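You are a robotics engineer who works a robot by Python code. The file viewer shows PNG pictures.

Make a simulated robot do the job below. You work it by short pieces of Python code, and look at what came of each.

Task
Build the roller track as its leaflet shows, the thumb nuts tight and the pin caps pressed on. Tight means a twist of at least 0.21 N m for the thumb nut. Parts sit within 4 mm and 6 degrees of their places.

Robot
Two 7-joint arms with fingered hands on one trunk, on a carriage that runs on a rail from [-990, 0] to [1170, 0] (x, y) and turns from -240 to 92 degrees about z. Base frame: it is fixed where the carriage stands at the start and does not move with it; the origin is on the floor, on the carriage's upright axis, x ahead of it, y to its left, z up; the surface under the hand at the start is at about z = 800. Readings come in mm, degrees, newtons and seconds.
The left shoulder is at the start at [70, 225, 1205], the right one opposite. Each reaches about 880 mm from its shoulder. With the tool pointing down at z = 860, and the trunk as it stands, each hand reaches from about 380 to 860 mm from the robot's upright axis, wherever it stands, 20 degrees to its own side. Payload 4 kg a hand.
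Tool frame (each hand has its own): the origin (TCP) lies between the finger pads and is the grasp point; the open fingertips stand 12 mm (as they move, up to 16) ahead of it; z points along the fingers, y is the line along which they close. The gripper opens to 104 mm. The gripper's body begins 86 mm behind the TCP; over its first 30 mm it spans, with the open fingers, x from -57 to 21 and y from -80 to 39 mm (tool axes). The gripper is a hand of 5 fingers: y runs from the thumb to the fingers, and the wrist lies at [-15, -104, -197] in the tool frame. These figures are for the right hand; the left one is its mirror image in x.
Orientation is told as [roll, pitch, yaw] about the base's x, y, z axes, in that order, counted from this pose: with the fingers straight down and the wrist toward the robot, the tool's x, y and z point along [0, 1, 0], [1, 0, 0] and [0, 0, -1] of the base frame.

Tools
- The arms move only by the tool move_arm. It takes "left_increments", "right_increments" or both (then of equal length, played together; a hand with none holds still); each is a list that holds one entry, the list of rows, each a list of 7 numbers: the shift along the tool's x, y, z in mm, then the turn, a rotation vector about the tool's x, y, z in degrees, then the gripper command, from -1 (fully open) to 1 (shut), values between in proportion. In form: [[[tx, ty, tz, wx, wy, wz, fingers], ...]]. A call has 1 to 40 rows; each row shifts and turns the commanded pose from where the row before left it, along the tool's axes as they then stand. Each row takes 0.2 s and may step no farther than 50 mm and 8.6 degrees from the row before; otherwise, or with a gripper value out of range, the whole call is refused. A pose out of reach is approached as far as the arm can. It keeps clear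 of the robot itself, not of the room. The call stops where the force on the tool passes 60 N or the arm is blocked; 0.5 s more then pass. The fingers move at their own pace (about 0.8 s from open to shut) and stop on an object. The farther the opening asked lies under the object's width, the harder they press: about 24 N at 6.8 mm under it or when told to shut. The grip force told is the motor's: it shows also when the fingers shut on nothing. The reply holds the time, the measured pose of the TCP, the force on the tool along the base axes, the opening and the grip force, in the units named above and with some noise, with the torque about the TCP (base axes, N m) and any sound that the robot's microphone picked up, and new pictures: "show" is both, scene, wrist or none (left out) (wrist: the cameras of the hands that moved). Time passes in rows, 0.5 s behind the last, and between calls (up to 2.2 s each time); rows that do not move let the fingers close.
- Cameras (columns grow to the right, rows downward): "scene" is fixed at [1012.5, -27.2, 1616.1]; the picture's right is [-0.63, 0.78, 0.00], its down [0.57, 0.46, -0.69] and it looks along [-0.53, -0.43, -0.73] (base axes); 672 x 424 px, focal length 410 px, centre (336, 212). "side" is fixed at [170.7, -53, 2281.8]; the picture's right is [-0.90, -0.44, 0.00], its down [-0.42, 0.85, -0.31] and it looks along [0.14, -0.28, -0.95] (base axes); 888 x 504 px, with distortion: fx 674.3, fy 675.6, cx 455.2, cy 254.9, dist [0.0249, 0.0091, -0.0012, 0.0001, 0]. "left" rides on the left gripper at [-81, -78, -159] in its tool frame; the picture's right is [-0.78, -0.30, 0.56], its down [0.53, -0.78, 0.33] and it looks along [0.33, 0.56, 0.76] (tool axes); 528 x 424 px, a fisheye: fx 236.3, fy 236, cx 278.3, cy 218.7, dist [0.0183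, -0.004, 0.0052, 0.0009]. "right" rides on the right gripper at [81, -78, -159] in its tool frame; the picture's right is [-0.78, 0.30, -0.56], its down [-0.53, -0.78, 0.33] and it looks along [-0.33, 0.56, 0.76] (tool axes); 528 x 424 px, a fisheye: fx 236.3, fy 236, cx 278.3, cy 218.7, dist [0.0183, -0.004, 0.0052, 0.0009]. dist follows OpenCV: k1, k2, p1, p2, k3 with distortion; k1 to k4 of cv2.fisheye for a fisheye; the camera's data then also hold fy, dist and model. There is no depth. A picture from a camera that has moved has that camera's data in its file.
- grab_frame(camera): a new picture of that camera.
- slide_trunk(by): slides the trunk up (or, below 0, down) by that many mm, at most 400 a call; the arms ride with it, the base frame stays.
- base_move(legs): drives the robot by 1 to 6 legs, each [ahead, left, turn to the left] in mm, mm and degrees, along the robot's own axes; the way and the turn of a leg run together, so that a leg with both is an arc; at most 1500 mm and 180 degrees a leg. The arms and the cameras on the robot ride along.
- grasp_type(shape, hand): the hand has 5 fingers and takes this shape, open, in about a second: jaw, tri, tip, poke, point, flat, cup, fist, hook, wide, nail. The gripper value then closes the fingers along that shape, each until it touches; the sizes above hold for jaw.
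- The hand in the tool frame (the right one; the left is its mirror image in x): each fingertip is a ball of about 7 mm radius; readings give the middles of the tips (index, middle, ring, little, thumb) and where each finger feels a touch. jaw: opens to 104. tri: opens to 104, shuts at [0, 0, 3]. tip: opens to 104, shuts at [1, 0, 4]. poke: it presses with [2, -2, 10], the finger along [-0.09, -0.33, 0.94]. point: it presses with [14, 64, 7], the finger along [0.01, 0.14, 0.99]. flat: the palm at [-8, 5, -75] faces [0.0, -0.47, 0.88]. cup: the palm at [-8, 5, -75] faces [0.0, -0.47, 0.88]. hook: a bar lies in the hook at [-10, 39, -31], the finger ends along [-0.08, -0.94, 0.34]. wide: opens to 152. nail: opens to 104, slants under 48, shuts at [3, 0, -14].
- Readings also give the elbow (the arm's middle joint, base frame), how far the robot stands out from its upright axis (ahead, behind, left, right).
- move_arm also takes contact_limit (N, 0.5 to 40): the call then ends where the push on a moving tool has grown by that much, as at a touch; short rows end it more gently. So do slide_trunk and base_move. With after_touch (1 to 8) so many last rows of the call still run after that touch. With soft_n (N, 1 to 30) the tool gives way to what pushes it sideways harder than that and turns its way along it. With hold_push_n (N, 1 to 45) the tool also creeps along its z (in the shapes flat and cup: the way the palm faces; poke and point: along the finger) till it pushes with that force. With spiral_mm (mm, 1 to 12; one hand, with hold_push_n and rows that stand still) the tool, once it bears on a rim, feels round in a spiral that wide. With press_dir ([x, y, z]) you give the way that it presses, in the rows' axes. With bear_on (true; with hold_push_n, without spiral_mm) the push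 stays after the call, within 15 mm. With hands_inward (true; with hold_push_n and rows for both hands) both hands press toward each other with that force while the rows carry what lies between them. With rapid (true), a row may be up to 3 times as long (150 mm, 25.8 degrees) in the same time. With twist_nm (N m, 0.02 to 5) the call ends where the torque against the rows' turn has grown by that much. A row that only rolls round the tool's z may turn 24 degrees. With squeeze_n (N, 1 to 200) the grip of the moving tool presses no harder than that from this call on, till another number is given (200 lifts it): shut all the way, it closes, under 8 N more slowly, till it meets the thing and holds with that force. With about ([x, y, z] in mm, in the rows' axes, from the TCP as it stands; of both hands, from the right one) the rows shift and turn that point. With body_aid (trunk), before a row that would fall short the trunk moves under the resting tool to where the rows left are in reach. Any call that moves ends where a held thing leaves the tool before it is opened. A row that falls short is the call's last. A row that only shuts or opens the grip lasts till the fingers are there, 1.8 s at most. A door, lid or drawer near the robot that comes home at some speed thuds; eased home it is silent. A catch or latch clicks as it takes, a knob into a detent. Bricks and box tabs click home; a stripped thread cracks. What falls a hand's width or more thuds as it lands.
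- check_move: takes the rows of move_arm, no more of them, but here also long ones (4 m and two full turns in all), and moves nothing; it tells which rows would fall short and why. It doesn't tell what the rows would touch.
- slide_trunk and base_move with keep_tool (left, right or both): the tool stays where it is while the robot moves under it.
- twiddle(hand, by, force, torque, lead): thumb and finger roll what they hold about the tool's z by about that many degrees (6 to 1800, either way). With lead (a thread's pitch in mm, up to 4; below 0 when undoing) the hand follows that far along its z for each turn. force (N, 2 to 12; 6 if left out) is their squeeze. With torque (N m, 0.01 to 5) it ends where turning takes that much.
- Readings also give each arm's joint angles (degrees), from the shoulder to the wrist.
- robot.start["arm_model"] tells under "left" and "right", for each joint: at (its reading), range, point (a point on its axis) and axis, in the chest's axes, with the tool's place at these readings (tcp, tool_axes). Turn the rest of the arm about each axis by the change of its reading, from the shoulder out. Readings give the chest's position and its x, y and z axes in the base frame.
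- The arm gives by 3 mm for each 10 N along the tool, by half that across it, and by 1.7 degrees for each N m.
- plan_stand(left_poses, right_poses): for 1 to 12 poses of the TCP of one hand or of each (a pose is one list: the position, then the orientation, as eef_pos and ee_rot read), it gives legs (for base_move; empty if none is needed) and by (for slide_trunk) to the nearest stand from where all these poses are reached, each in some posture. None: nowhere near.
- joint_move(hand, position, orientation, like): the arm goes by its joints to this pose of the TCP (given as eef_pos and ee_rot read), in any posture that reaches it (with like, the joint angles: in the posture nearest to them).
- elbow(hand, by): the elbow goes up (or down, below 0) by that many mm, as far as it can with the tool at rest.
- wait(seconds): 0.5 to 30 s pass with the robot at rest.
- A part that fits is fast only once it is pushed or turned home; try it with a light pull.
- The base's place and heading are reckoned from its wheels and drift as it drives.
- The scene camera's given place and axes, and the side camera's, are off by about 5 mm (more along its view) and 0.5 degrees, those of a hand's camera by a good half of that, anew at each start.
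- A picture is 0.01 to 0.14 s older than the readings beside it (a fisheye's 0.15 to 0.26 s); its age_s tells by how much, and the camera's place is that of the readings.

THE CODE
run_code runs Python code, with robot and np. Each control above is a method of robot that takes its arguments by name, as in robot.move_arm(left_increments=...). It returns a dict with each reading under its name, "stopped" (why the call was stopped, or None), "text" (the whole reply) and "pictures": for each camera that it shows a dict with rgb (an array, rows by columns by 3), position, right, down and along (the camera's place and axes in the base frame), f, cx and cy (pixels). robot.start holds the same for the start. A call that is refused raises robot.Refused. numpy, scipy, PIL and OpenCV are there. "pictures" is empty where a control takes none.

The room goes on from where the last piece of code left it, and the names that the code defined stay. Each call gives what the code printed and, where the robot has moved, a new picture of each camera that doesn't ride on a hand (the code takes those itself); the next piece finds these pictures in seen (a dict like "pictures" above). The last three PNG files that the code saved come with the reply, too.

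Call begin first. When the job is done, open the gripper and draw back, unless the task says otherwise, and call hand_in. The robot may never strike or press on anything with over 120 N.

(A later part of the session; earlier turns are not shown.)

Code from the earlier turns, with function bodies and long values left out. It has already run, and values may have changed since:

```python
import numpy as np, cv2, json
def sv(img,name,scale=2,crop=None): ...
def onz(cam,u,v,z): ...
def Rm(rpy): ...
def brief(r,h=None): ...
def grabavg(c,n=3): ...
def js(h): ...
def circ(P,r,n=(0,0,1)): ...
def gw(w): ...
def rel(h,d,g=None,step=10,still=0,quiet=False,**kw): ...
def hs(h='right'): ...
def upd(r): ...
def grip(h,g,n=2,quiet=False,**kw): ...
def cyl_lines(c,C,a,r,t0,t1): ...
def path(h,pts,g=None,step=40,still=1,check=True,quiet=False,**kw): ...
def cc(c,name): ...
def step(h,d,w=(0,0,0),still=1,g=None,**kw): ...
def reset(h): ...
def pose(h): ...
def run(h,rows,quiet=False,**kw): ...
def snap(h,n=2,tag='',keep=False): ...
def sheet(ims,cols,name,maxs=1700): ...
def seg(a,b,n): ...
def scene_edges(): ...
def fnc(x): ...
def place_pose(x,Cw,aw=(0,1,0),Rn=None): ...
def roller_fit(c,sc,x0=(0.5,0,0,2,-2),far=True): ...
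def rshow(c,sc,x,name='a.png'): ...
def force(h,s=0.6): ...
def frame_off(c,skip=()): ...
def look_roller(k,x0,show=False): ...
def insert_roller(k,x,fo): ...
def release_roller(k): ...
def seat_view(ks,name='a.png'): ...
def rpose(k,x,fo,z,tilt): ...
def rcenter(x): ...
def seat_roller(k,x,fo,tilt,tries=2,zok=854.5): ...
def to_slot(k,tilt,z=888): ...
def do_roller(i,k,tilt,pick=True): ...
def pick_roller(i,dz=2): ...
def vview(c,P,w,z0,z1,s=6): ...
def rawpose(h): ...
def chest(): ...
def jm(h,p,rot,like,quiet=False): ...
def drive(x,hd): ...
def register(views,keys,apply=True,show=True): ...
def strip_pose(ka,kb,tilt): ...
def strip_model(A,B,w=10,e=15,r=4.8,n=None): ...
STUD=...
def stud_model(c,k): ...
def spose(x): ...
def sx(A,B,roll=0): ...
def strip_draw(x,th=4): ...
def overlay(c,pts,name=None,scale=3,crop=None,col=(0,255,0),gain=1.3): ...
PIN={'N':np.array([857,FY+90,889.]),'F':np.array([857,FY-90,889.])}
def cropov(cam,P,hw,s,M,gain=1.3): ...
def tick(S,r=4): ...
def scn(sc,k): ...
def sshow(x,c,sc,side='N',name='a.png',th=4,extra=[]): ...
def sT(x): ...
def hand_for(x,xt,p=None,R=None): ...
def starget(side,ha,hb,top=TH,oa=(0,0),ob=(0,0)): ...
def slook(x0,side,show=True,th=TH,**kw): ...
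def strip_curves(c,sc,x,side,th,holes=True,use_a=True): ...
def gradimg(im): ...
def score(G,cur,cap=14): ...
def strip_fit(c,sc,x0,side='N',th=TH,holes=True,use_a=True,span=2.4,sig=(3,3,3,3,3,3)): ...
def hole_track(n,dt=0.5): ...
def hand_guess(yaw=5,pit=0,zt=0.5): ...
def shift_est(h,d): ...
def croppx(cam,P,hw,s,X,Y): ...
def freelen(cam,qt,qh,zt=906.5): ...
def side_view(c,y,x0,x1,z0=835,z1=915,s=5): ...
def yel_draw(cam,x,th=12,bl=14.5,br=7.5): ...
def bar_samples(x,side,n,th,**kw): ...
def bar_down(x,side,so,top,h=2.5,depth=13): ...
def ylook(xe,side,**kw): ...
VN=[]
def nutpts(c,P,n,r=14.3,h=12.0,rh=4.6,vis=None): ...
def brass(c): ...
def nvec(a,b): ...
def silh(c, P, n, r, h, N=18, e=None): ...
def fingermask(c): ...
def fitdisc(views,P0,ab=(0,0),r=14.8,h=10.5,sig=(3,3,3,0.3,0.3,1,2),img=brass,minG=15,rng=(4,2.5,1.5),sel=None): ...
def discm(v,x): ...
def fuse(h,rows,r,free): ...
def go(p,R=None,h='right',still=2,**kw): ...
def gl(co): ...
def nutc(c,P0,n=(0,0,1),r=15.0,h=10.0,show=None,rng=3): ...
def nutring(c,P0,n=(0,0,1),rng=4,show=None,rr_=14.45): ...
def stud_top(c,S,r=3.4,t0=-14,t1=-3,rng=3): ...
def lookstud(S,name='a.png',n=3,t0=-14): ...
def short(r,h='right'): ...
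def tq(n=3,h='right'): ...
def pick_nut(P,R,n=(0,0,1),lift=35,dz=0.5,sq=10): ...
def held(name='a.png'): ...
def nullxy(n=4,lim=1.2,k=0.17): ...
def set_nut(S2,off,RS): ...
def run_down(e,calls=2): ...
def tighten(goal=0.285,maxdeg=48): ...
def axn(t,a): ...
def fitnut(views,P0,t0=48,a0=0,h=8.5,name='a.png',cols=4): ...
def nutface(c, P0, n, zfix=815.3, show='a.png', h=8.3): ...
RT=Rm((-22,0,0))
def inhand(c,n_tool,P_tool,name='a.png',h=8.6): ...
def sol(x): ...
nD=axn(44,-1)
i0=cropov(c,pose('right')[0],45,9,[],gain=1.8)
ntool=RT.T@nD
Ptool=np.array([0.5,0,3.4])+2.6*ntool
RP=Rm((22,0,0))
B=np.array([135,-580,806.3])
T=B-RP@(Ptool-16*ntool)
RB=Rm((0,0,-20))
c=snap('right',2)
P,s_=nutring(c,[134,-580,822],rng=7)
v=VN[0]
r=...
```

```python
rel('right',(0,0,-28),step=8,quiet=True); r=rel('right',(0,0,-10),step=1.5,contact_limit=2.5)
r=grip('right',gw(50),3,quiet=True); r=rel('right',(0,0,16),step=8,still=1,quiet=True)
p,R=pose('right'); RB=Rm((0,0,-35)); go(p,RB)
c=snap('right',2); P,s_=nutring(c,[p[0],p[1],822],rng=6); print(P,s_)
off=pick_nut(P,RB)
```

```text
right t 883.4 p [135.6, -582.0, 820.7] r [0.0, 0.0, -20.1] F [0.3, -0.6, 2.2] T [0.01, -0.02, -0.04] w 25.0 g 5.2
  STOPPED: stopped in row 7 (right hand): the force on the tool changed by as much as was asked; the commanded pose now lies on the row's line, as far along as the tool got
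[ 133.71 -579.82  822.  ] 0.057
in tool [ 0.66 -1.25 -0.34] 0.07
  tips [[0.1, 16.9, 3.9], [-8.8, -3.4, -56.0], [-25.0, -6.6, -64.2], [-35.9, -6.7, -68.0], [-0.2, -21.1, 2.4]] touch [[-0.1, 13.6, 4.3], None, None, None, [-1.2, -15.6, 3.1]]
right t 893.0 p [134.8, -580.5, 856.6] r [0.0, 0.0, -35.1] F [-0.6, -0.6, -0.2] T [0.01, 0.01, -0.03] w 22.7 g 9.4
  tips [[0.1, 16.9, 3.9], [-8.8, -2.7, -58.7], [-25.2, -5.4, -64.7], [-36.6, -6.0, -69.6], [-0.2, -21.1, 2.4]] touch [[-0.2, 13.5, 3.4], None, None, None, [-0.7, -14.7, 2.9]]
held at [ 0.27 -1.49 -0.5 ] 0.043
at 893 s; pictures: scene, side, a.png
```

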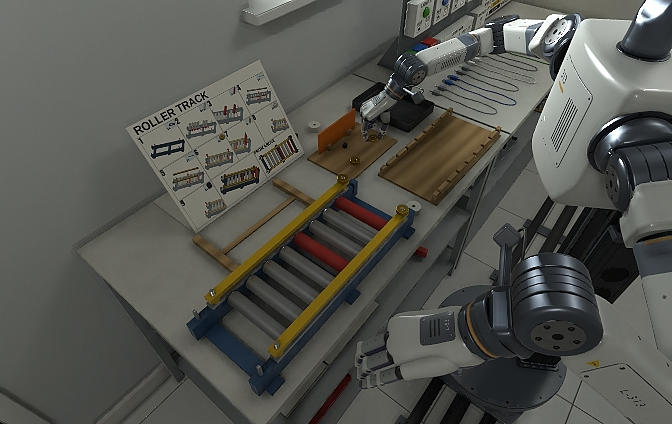

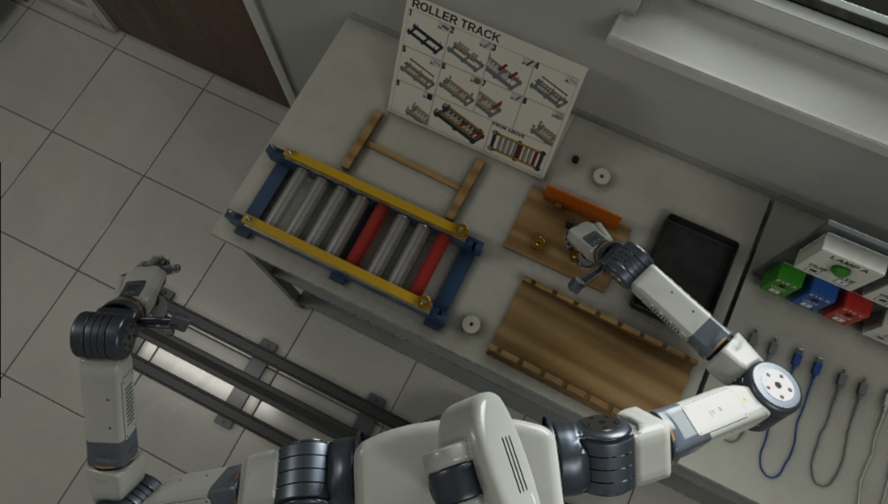

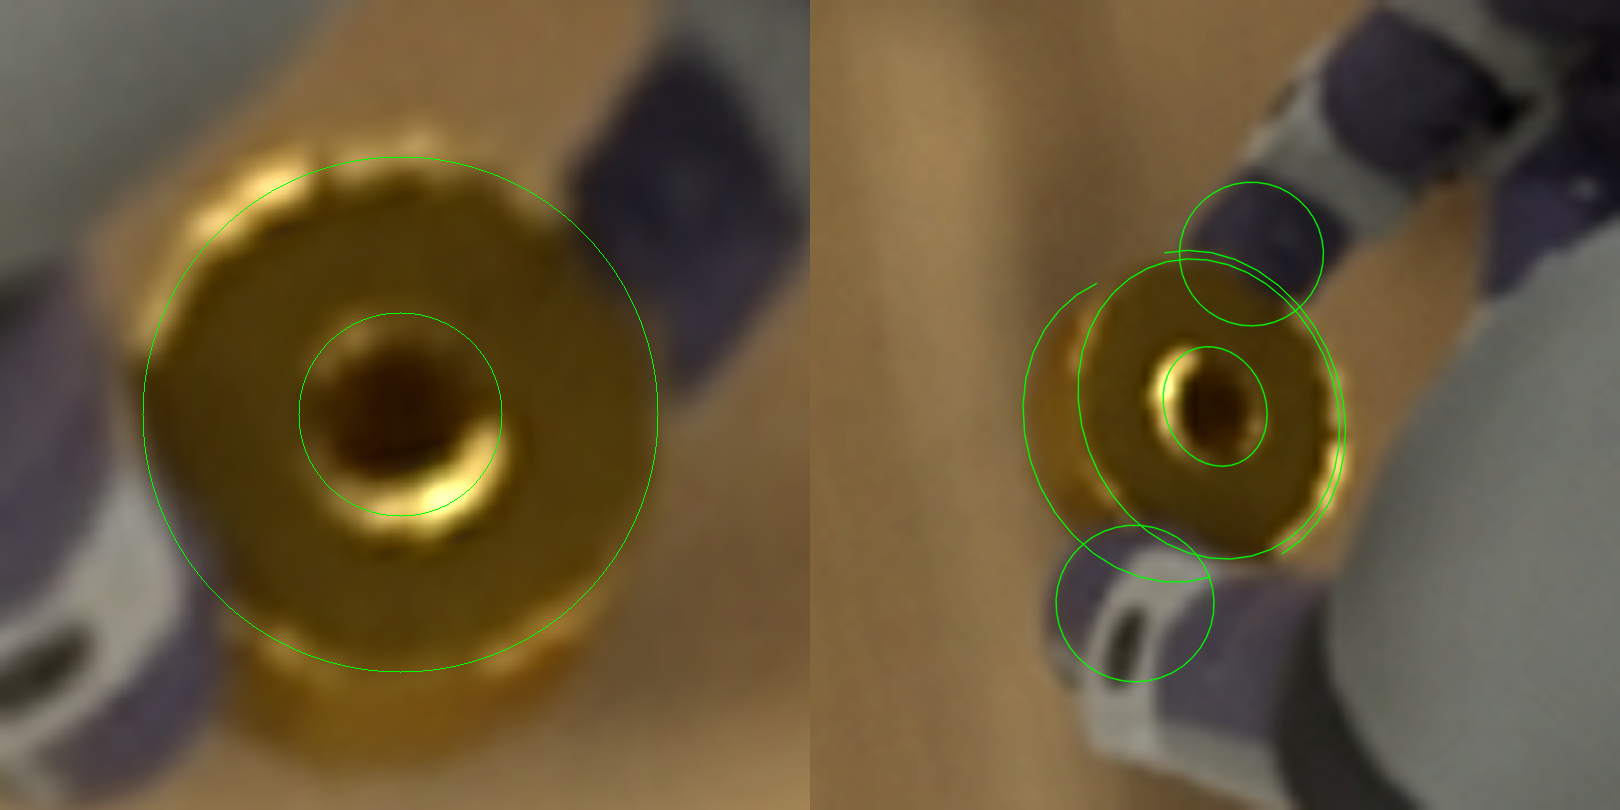

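```python
RS=Rm((0,0,-15)); p,R=pose('right')
r=path('right',[((p[0],p[1],985),R),((370,-506,985),RS)],step=35,still=1); hs()
r=drive(570,-59.5); hs()
S=STUD['Fb']
r=path('right',[((S[0],S[1],985),RS),((S[0],S[1],957),RS)],step=20,still=3); js('right')
def lookstud(S,name='a.png',n=3,t0=-14,rng=3):
    c=snap('right',n); d,info=stud_top(c,S,t0=t0,rng=rng); S2=S+[d[0],d[1],0]
    M=cyl_lines(c,S2,[0,0,1],4,t0-2.5,-0.6)+[circ(S2,3.4)]
    sheet([cropov(c,S2,45,9,[],gain=1.5),cropov(c,S2,45,9,M,gain=1.5)],2,name); print('stud d',d,info); return c,S2
c,S2=lookstud(S,rng=7); off=held('b.png')
```

```text
right t 896.1 p [369.1, -507.6, 986.5] r [-0.3, 0.1, -15.1] F [0.5, 0.4, -0.1] T [-0.01, -0.01, 0.02] w 22.7 g 10.2
  tips [[0.1, 16.9, 3.9], [-8.8, -2.7, -58.7], [-25.2, -5.4, -64.7], [-36.6, -6.0, -69.6], [-0.2, -21.1, 2.4]] touch [[-0.3, 12.9, 4.0], None, None, None, [-0.6, -14.9, 2.4]]
[572.7, 1.6, -59.7] None [ 571.77    1.17 1203.43]
left t 899.4 p [1201.9, -99.8, 1080.0] r [0.0, -0.1, -60.0] F [0.4, 0.1, 0.4] T [0.04, 0.01, -0.03] w 103.8 g 0.1
right t 899.4 p [798.8, -510.7, 985.5] r [-0.1, 0.1, -15.7] F [-0.1, -1.1, -1.2] T [0.0, 0.0, 0.01] w 22.7 g 9.7
  tips [[0.1, 16.9, 3.9], [-8.8, -2.7, -58.7], [-25.2, -5.4, -64.7], [-36.6, -6.0, -69.6], [-0.2, -21.1, 2.4]] touch [[-0.4, 12.9, 4.3], None, None, None, [-1.0, -15.6, 3.1]]
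right t 900.6 p [810.0, -506.7, 958.2] r [-0.3, 0.1, -15.3] F [-0.6, -1.0, -0.6] T [-0.02, -0.01, -0.02] w 22.7 g 10.3
right q [56.2, 30.5, -54.1, 104.6, 54.9, -76.1, 14.6] elbow [405.0, -475.9, 1044.3]
stud d [-1.55  7.36] {'n': [(22, 40)], 'med': 0.24, 'sd': array([0.21, 0.35])}
held at [-0.2  -1.72 -0.5 ] 0.007
at 901 s; pictures: scene, side, a.png, b.png
```

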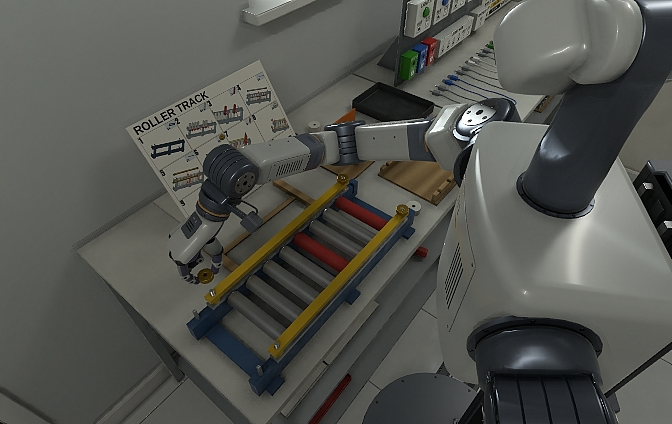

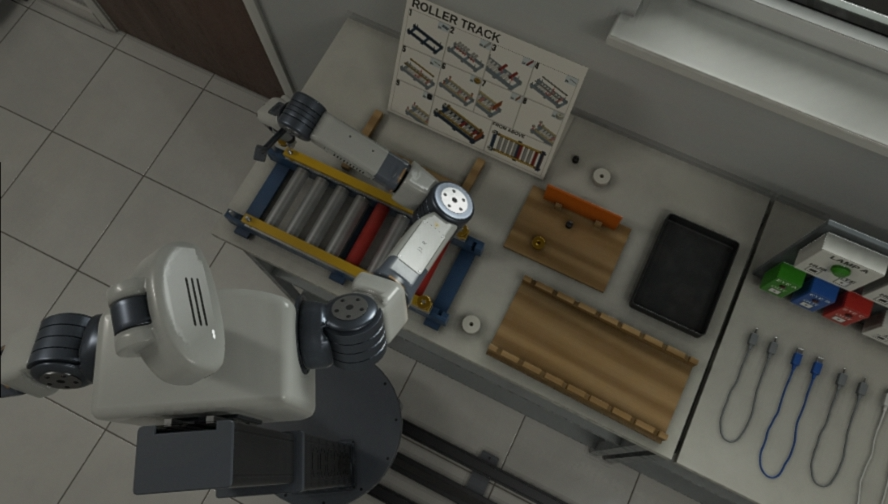

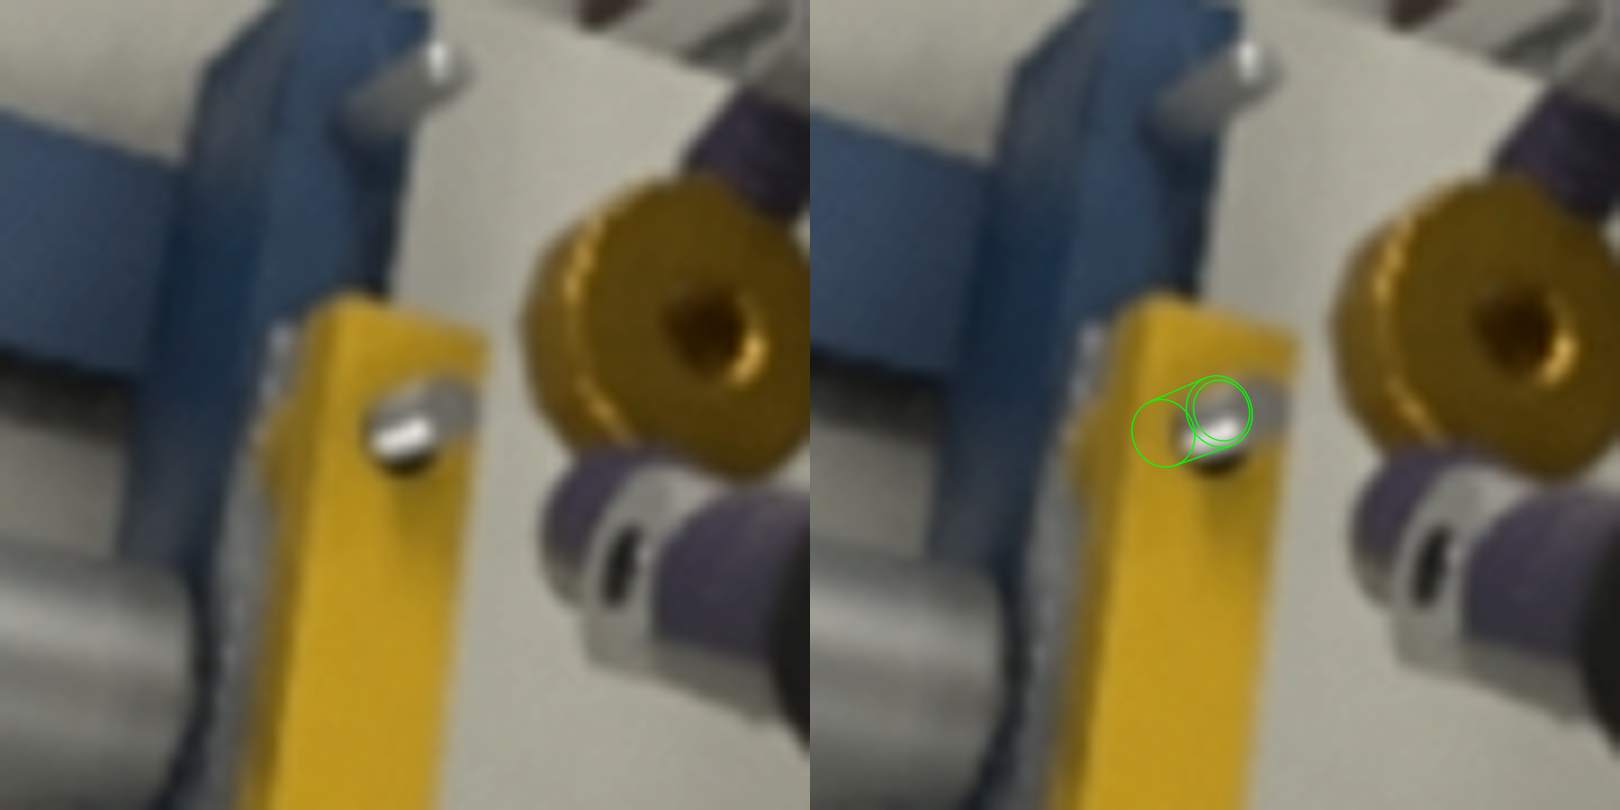

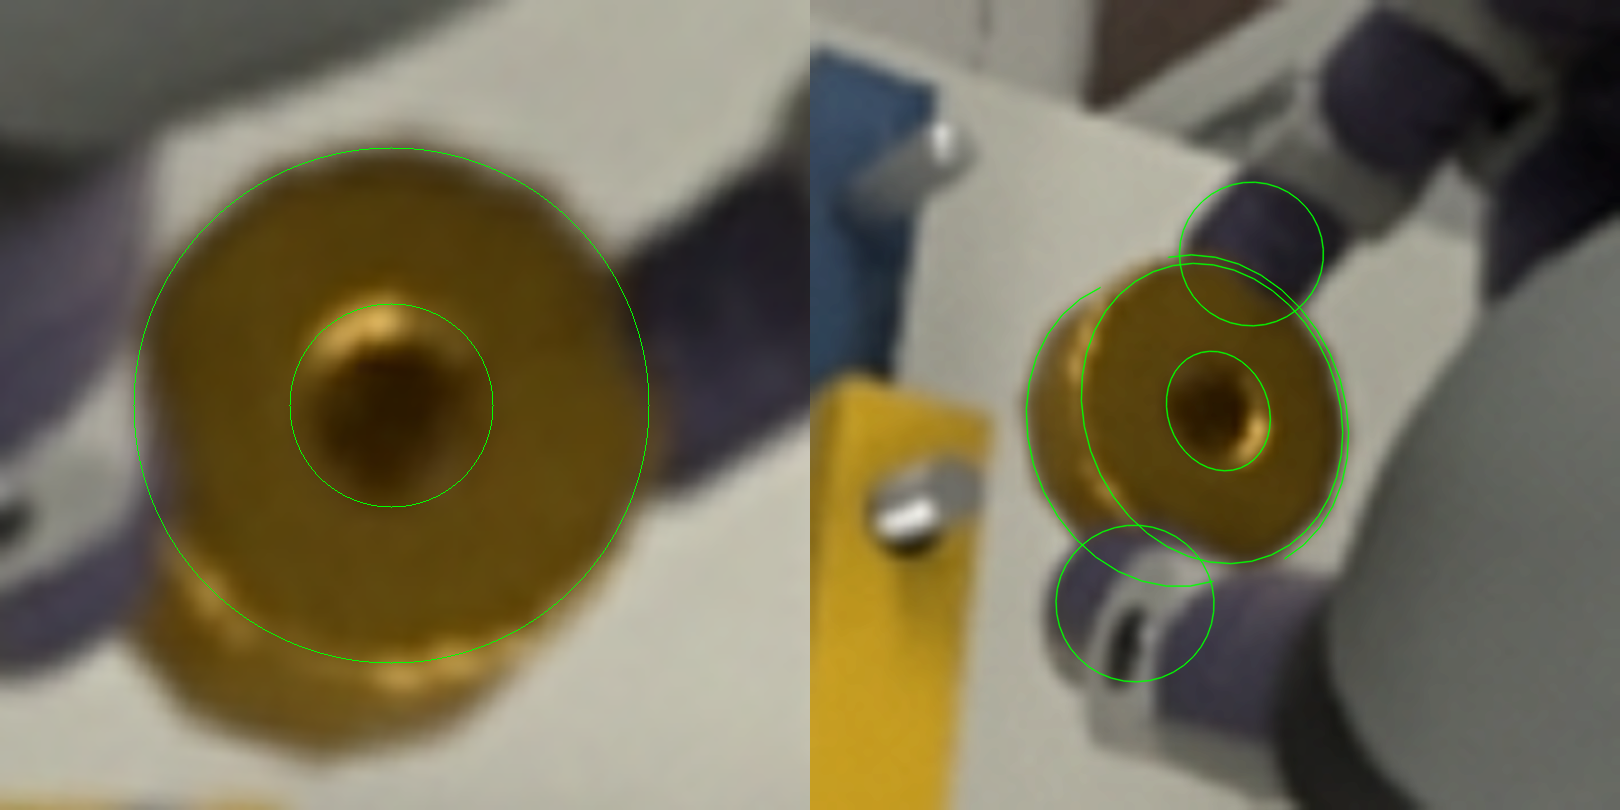

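```python
Sg=onz(c,*croppx(c,S2,45,9,446,408),906.5); print(Sg-S)
c,S2=lookstud(Sg,rng=1); print(S2-S)
```

```text
[-0.35  3.26  0.  ]
stud d [ 0.83 -0.6 ] {'n': [(38, 40)], 'med': 0.18, 'sd': array([0.14, 0.17])}
[0.48 2.66 0.  ]
at 901 s; pictures: a.png
```

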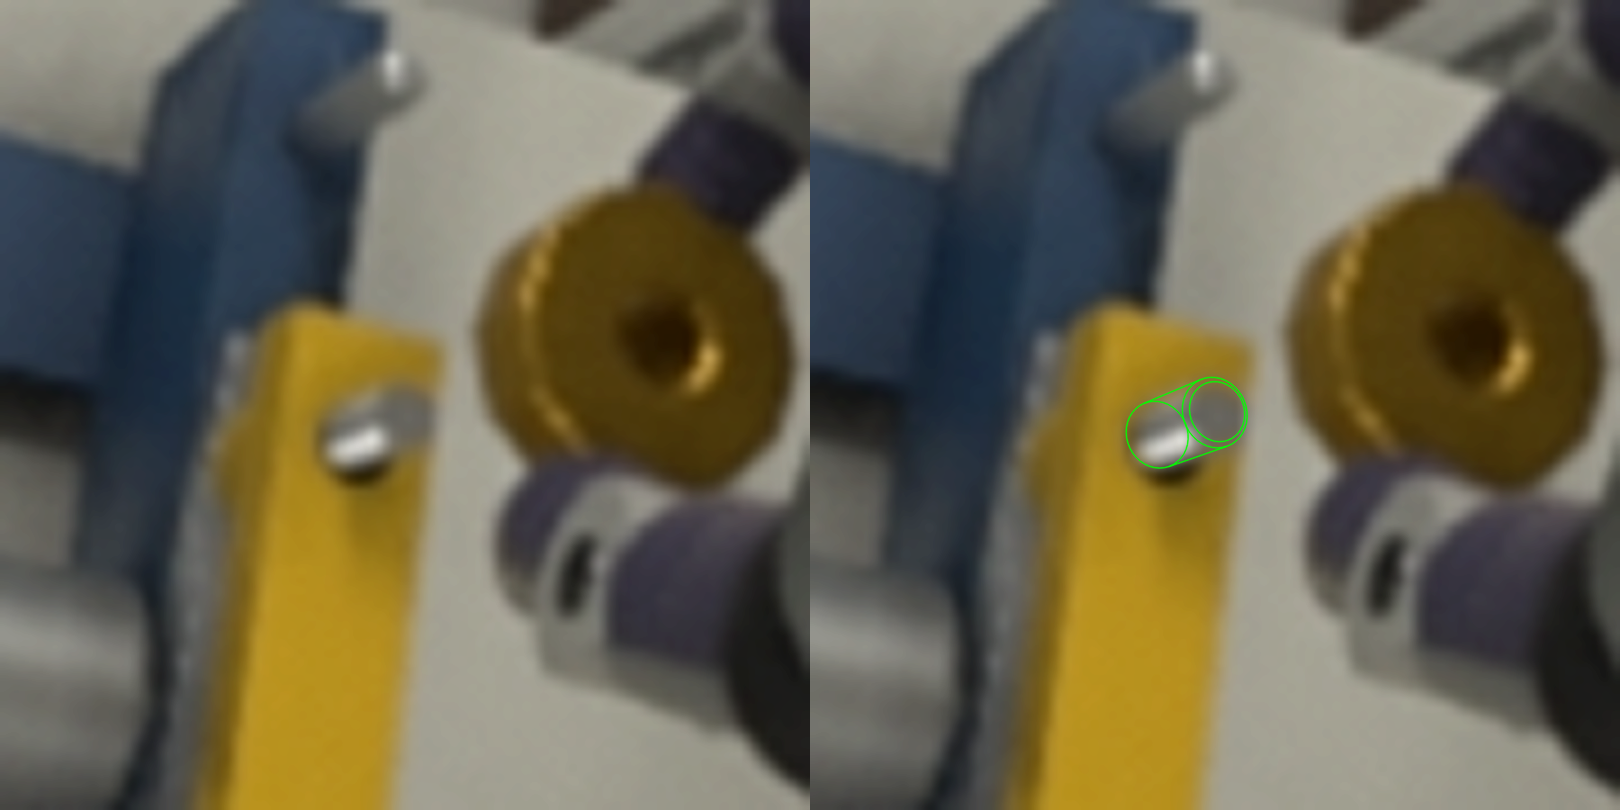

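```python
e=set_nut(S2,(0.1,-1.6),RS); js('right')
```

```text
z [ 811.09 -503.81  909.23] F [-0.26 -1.01  1.01] True
  tips [[0.1, 16.9, 3.9], [-8.8, -2.7, -58.7], [-25.2, -5.4, -64.7], [-36.6, -6.0, -69.6], [-0.5, -19.9, 2.9]] touch [[-0.1, 13.1, 4.0], None, None, None, [-1.2, -14.7, 3.3]]
held at [-0.92 -1.53 -0.5 ] 0.014
right q [51.6, 30.5, -56.0, 102.8, 51.5, -70.8, 12.7] elbow [397.7, -464.0, 1025.7]
at 906 s; pictures: scene, side, a.png
```

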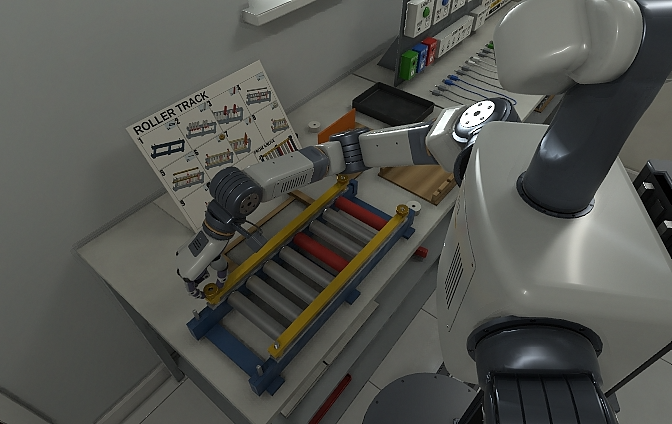

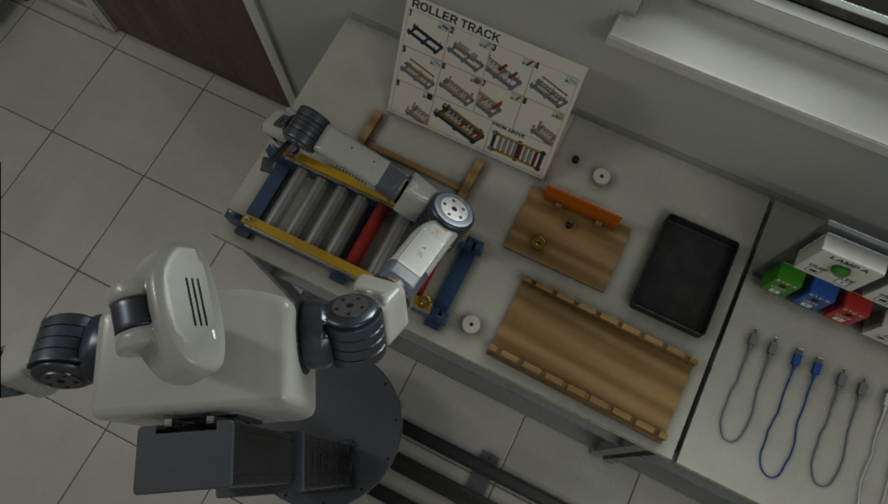

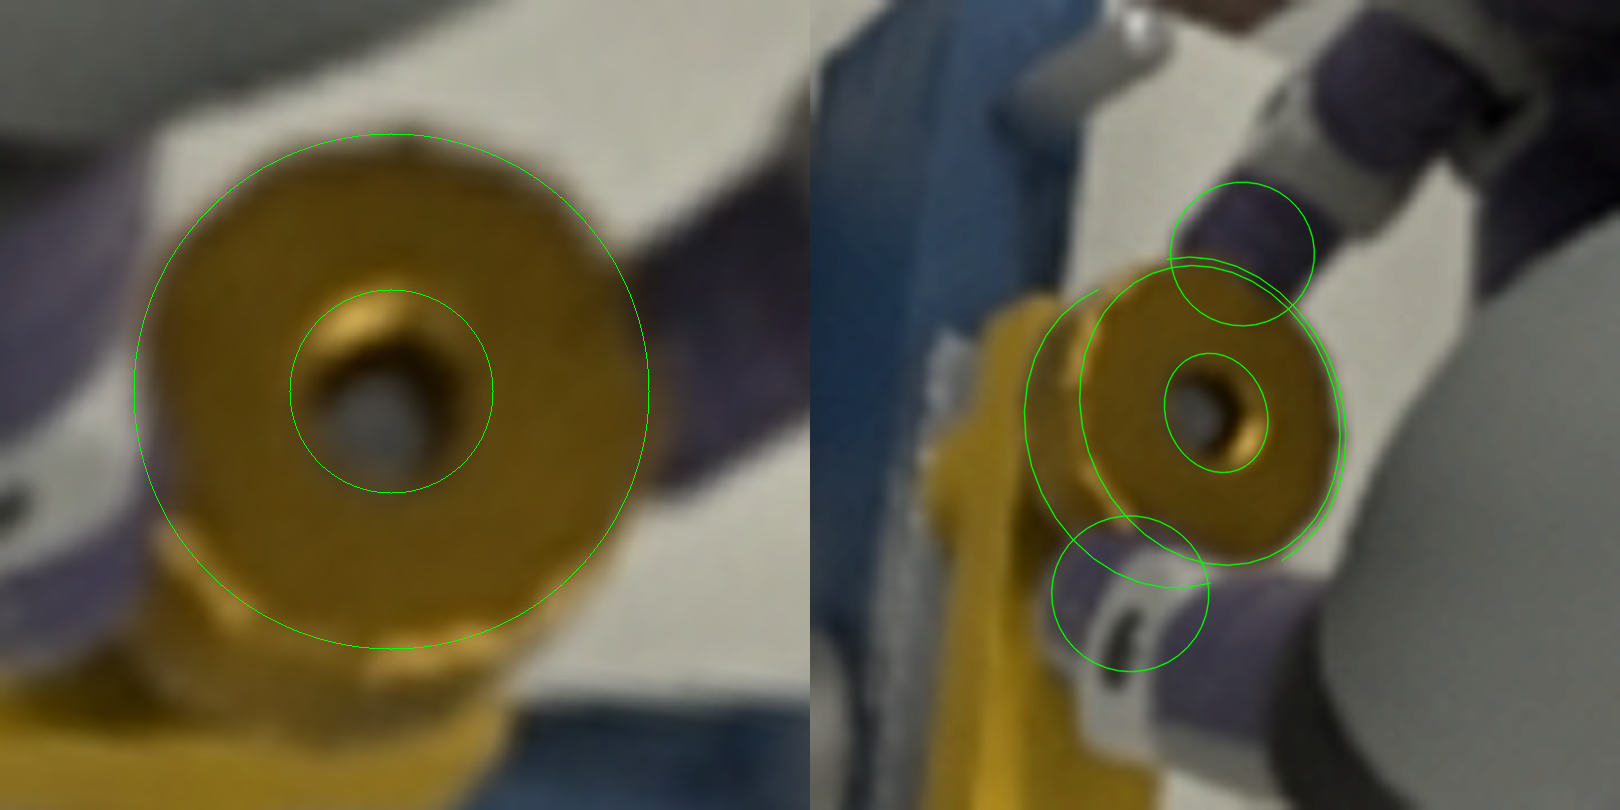

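```python
e=run_down(np.array([-0.3,-1.3,0])); js('right')
```

```text
time_s: 946.3 | right_eef_pos: [811.1, -504.9, 906.6] | right_ee_rot: [-0.2, 0.1, -14.7] | right_force: [-0.5, -0.4, 0.2] | right_mean force: [0.51, -0.51, 0.19] | right_ft_torque: [-0.01, -0.02, -0.04] | right_width: 27.3 | right_grasp_force: 0.1 | right_fingertips: [[9.0, 20.0, 3.6], [-8.5, -2.1, -50.5], [-25.0, -7.2, -59.9], [-36.0, -7.9, -65.0], [-9.1, -22.1, 3.2]] | right_joint angles: [51.2, 30.5, -56.2, 102.7, 51.2, -70.5, 12.7] | fingers rolled: 724.0 | strokes: 18
held at [-1.69 -0.56 -0.5 ] 0.027
time_s: 971.1 | right_eef_pos: [811.0, -503.8, 905.3] | right_ee_rot: [-0.2, 0.1, -14.7] | right_force: [-0.4, -0.7, 0.4] | right_mean force: [-0.7, 0.24, 0.07] | right_ft_torque: [-0.01, -0.01, 0.01] | right_width: 31.0 | right_grasp_force: 0.1 | right_fingertips: [[0.0, 22.5, 3.6], [-7.6, -2.2, -52.1], [-25.0, -7.2, -59.9], [-36.4, -7.6, -65.3], [0.2, -25.0, 2.7]] | right_joint angles: [51.1, 30.5, -56.2, 102.6, 51.1, -70.3, 12.6] | fingers rolled: 460.0 | strokes: 11 | stopped: the twist at the wrist rose to the torque asked for
held at [-1.21 -0.68 -0.5 ] 0.021
rolled 1184.0
right q [51.1, 30.5, -56.2, 102.6, 51.1, -70.3, 12.6] elbow [398.3, -461.4, 1022.6]
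at 971 s; pictures: scene, side, a.png
```

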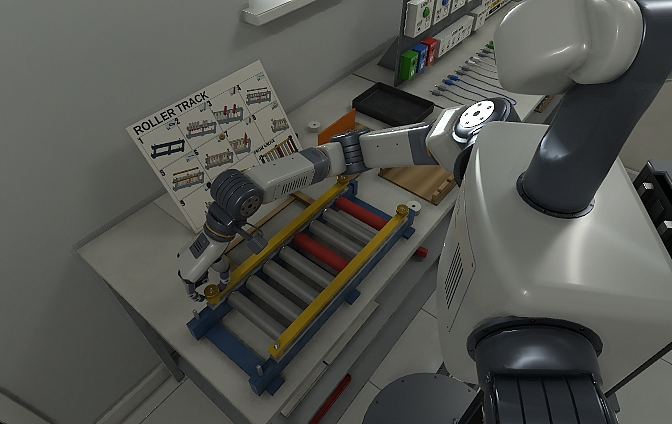

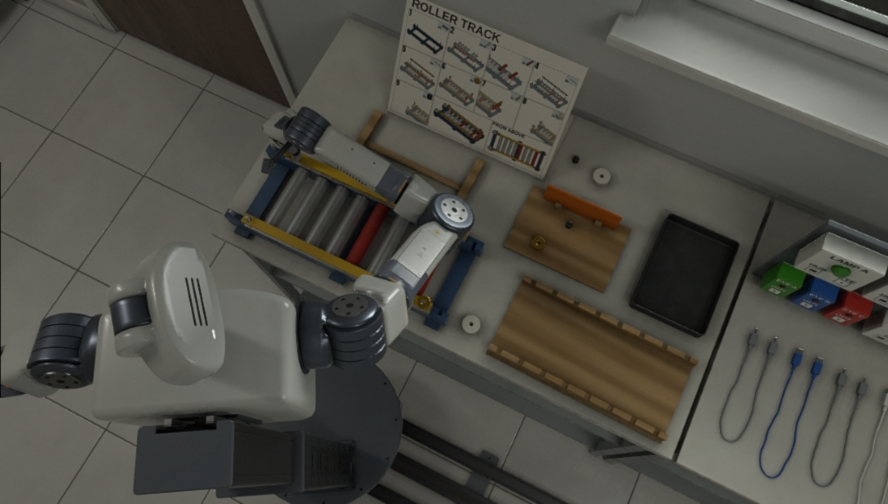

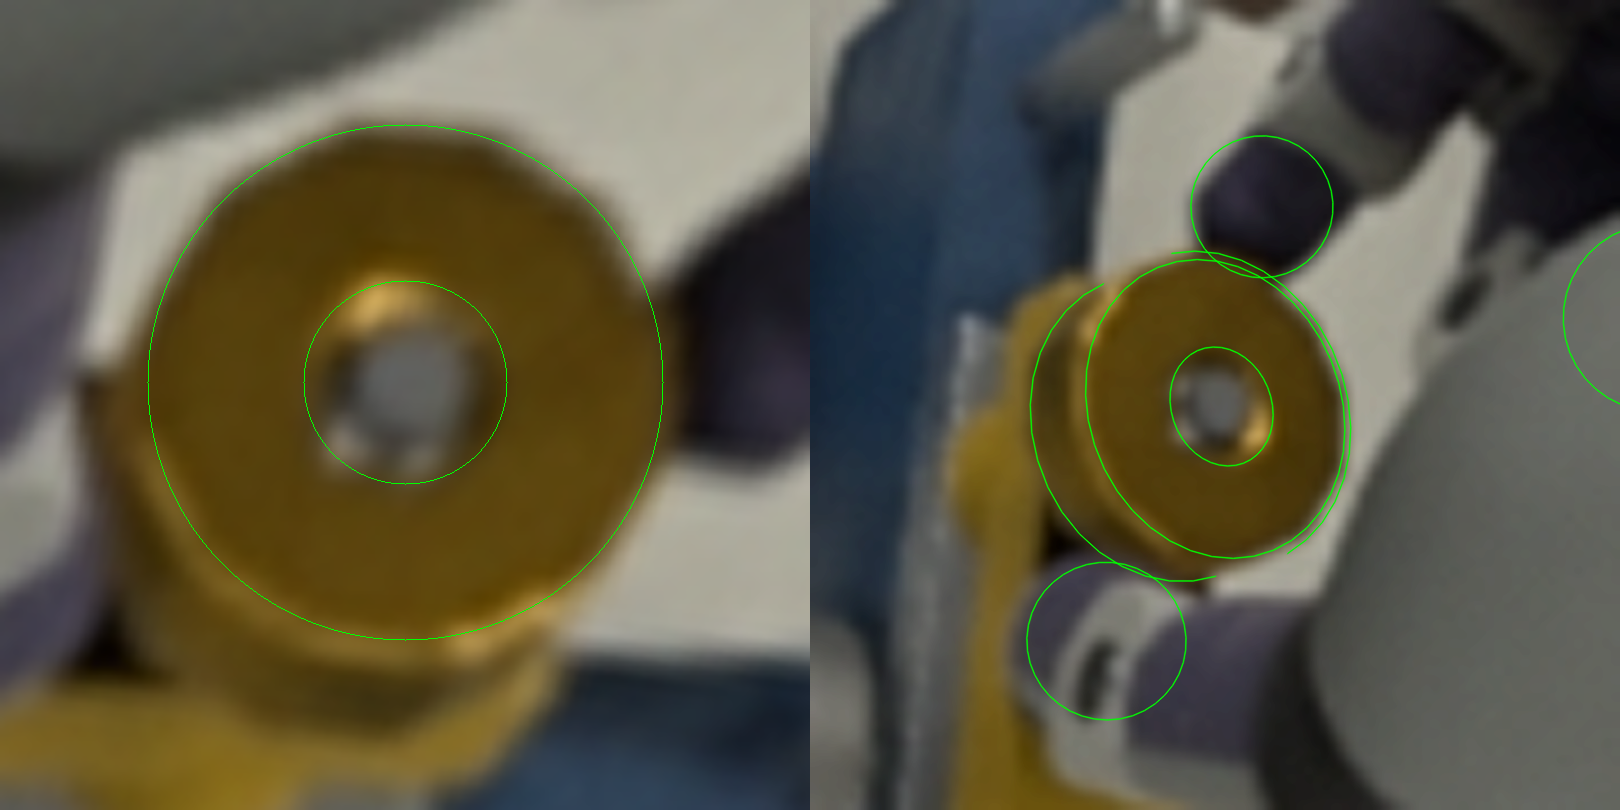

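```python
R=pose('right')[1]; step('right',R@np.array([-0.4,0,0]),g=gw(37),still=1)
t=tighten(); e=held()
```

```text
tips [[0.0, 16.8, 4.2], [-8.0, -3.7, -55.9], [-23.6, -6.1, -64.1], [-36.2, -7.2, -69.2], [-1.7, -19.7, 2.6]] touch [[-1.3, 13.3, 4.3], None, None, None, [0.1, -15.2, 2.4]]
  !! OFF by [ 7.5 -2.8  0.7] [-0.2 -0.3 -0.1] F [15.5, -9.5, -0.6] t 999.7
[(3, 0.13, 2.9), (6, 0.16, 2.6), (9, 0.18, 2.7), (12, 0.17, 1.5), (15, 0.18, 0.5), (18, 0.17, 1.8), (21, 0.21, 3.2), (24, 0.23, 4.3), (26, 0.23, 4.3), (28, 0.24, 4.5), (30, 0.06, 4.1), (33, 0.17, 3.9), (36, 0.18, 2.0), (39, 0.21, 2.8), (42, 0.09, 9.4), (45, 0.07, 17.5)]
  tips [[0.9, 10.2, 3.8], [-8.6, -2.1, -59.0], [-24.3, -5.0, -66.1], [-37.4, -3.9, -70.1], [10.4, 10.6, -6.2]] touch [[1.3, 9.2, 2.5], None, None, None, None]
right q [47.4, 20.5, -56.1, 106.1, 19.7, -93.9, 57.9] elbow [448.7, -438.0, 992.8]
held at [-2.98 -3.33 -0.5 ] 0.003
at 1000 s; pictures: scene, side, a.png
```

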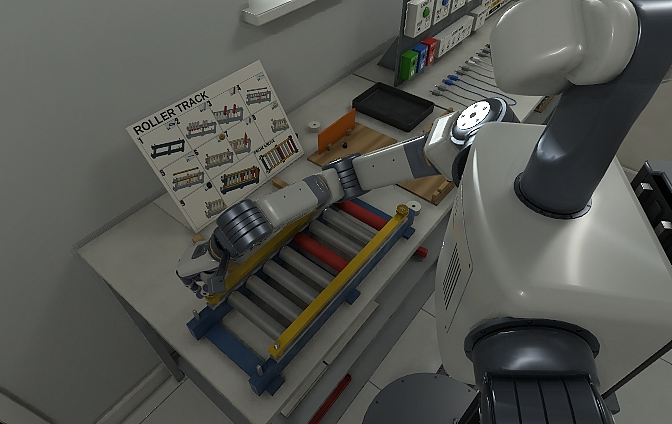

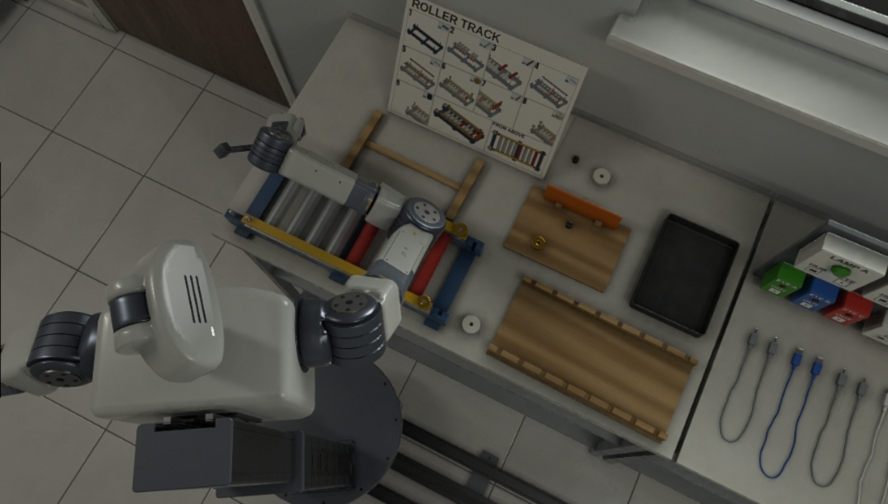

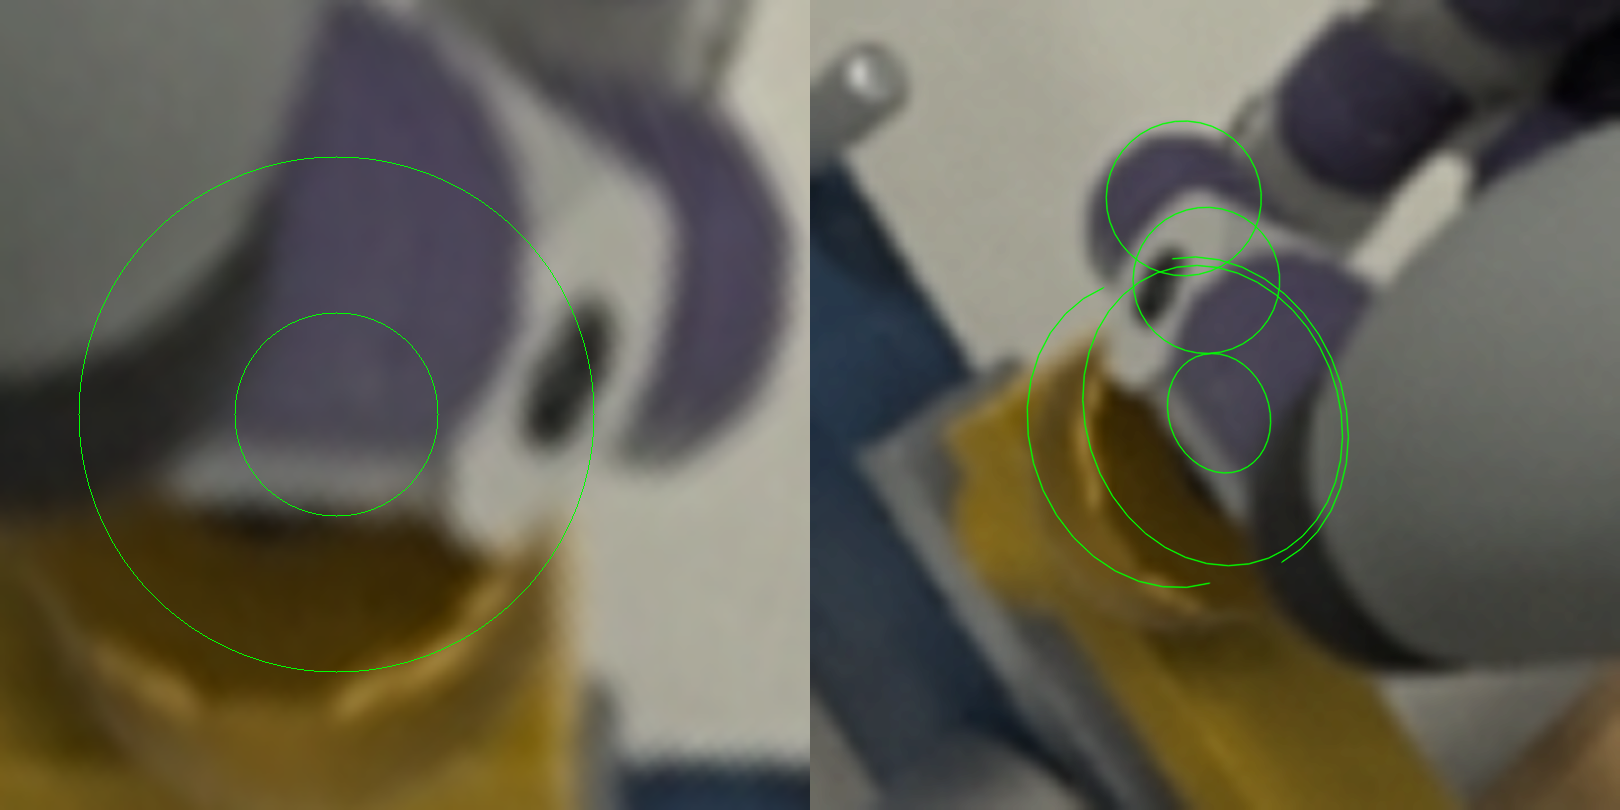

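```python
g_=gw(50)
r=run('right',[[0,0,0,0,0,0,g_],[0,0,-4,0,0,0,g_],[0,0,-4,0,0,0,g_],[0,0,0,0,0,0,g_],[0,0,0,0,0,0,g_]]); hs(); reset('right')
r=rel('right',(0,0,20),step=10,still=2); hs()
c=snap('right',2); sv(c['rgb'],'a.png',2)
sd=cc(grabavg('side',3),'side'); sc=cc(grabavg('scene',3),'scene')
M=[circ(STUD[k],4) for k in STUD]+[circ(PIN[k],4) for k in PIN]
sheet([cropov(scn(sc,'Nb'),STUD['Nb'],45,6,M,gain=1.6),cropov(sd,STUD['Nb'],45,6,M,gain=1.6),cropov(sd,STUD['Na'],45,6,M,gain=1.6)],3,'b.png')
```

```text
!! OFF by [-6.4  2.2 -0.4] [ 0.   0.4 -0. ] F [1.5, -0.4, -0.1] t 1003.5
right t 1003.5 p [811.1, -505.5, 913.5] r [-0.1, -0.2, -59.6] F [1.5, -0.4, -0.1] T [-0.01, 0.0, 0.01] w 50.0 g 0.1
  tips [[-0.5, 32.1, 3.3], [-7.8, -3.8, -46.9], [-25.0, -7.5, -55.0], [-36.3, -7.8, -61.9], [0.0, -33.2, 2.7]] touch None
right t 1004.4 p [810.9, -505.1, 933.6] r [-0.1, -0.3, -59.6] F [0.3, 0.2, -0.1] T [-0.01, 0.03, 0.03] w 50.0 g 0.0
  tips [[-0.5, 32.1, 3.3], [-7.8, -3.8, -46.9], [-25.0, -7.5, -55.0], [-36.3, -7.8, -61.9], [0.0, -33.2, 2.7]] touch None
at 1004 s; pictures: scene, side, a.png, b.png
```

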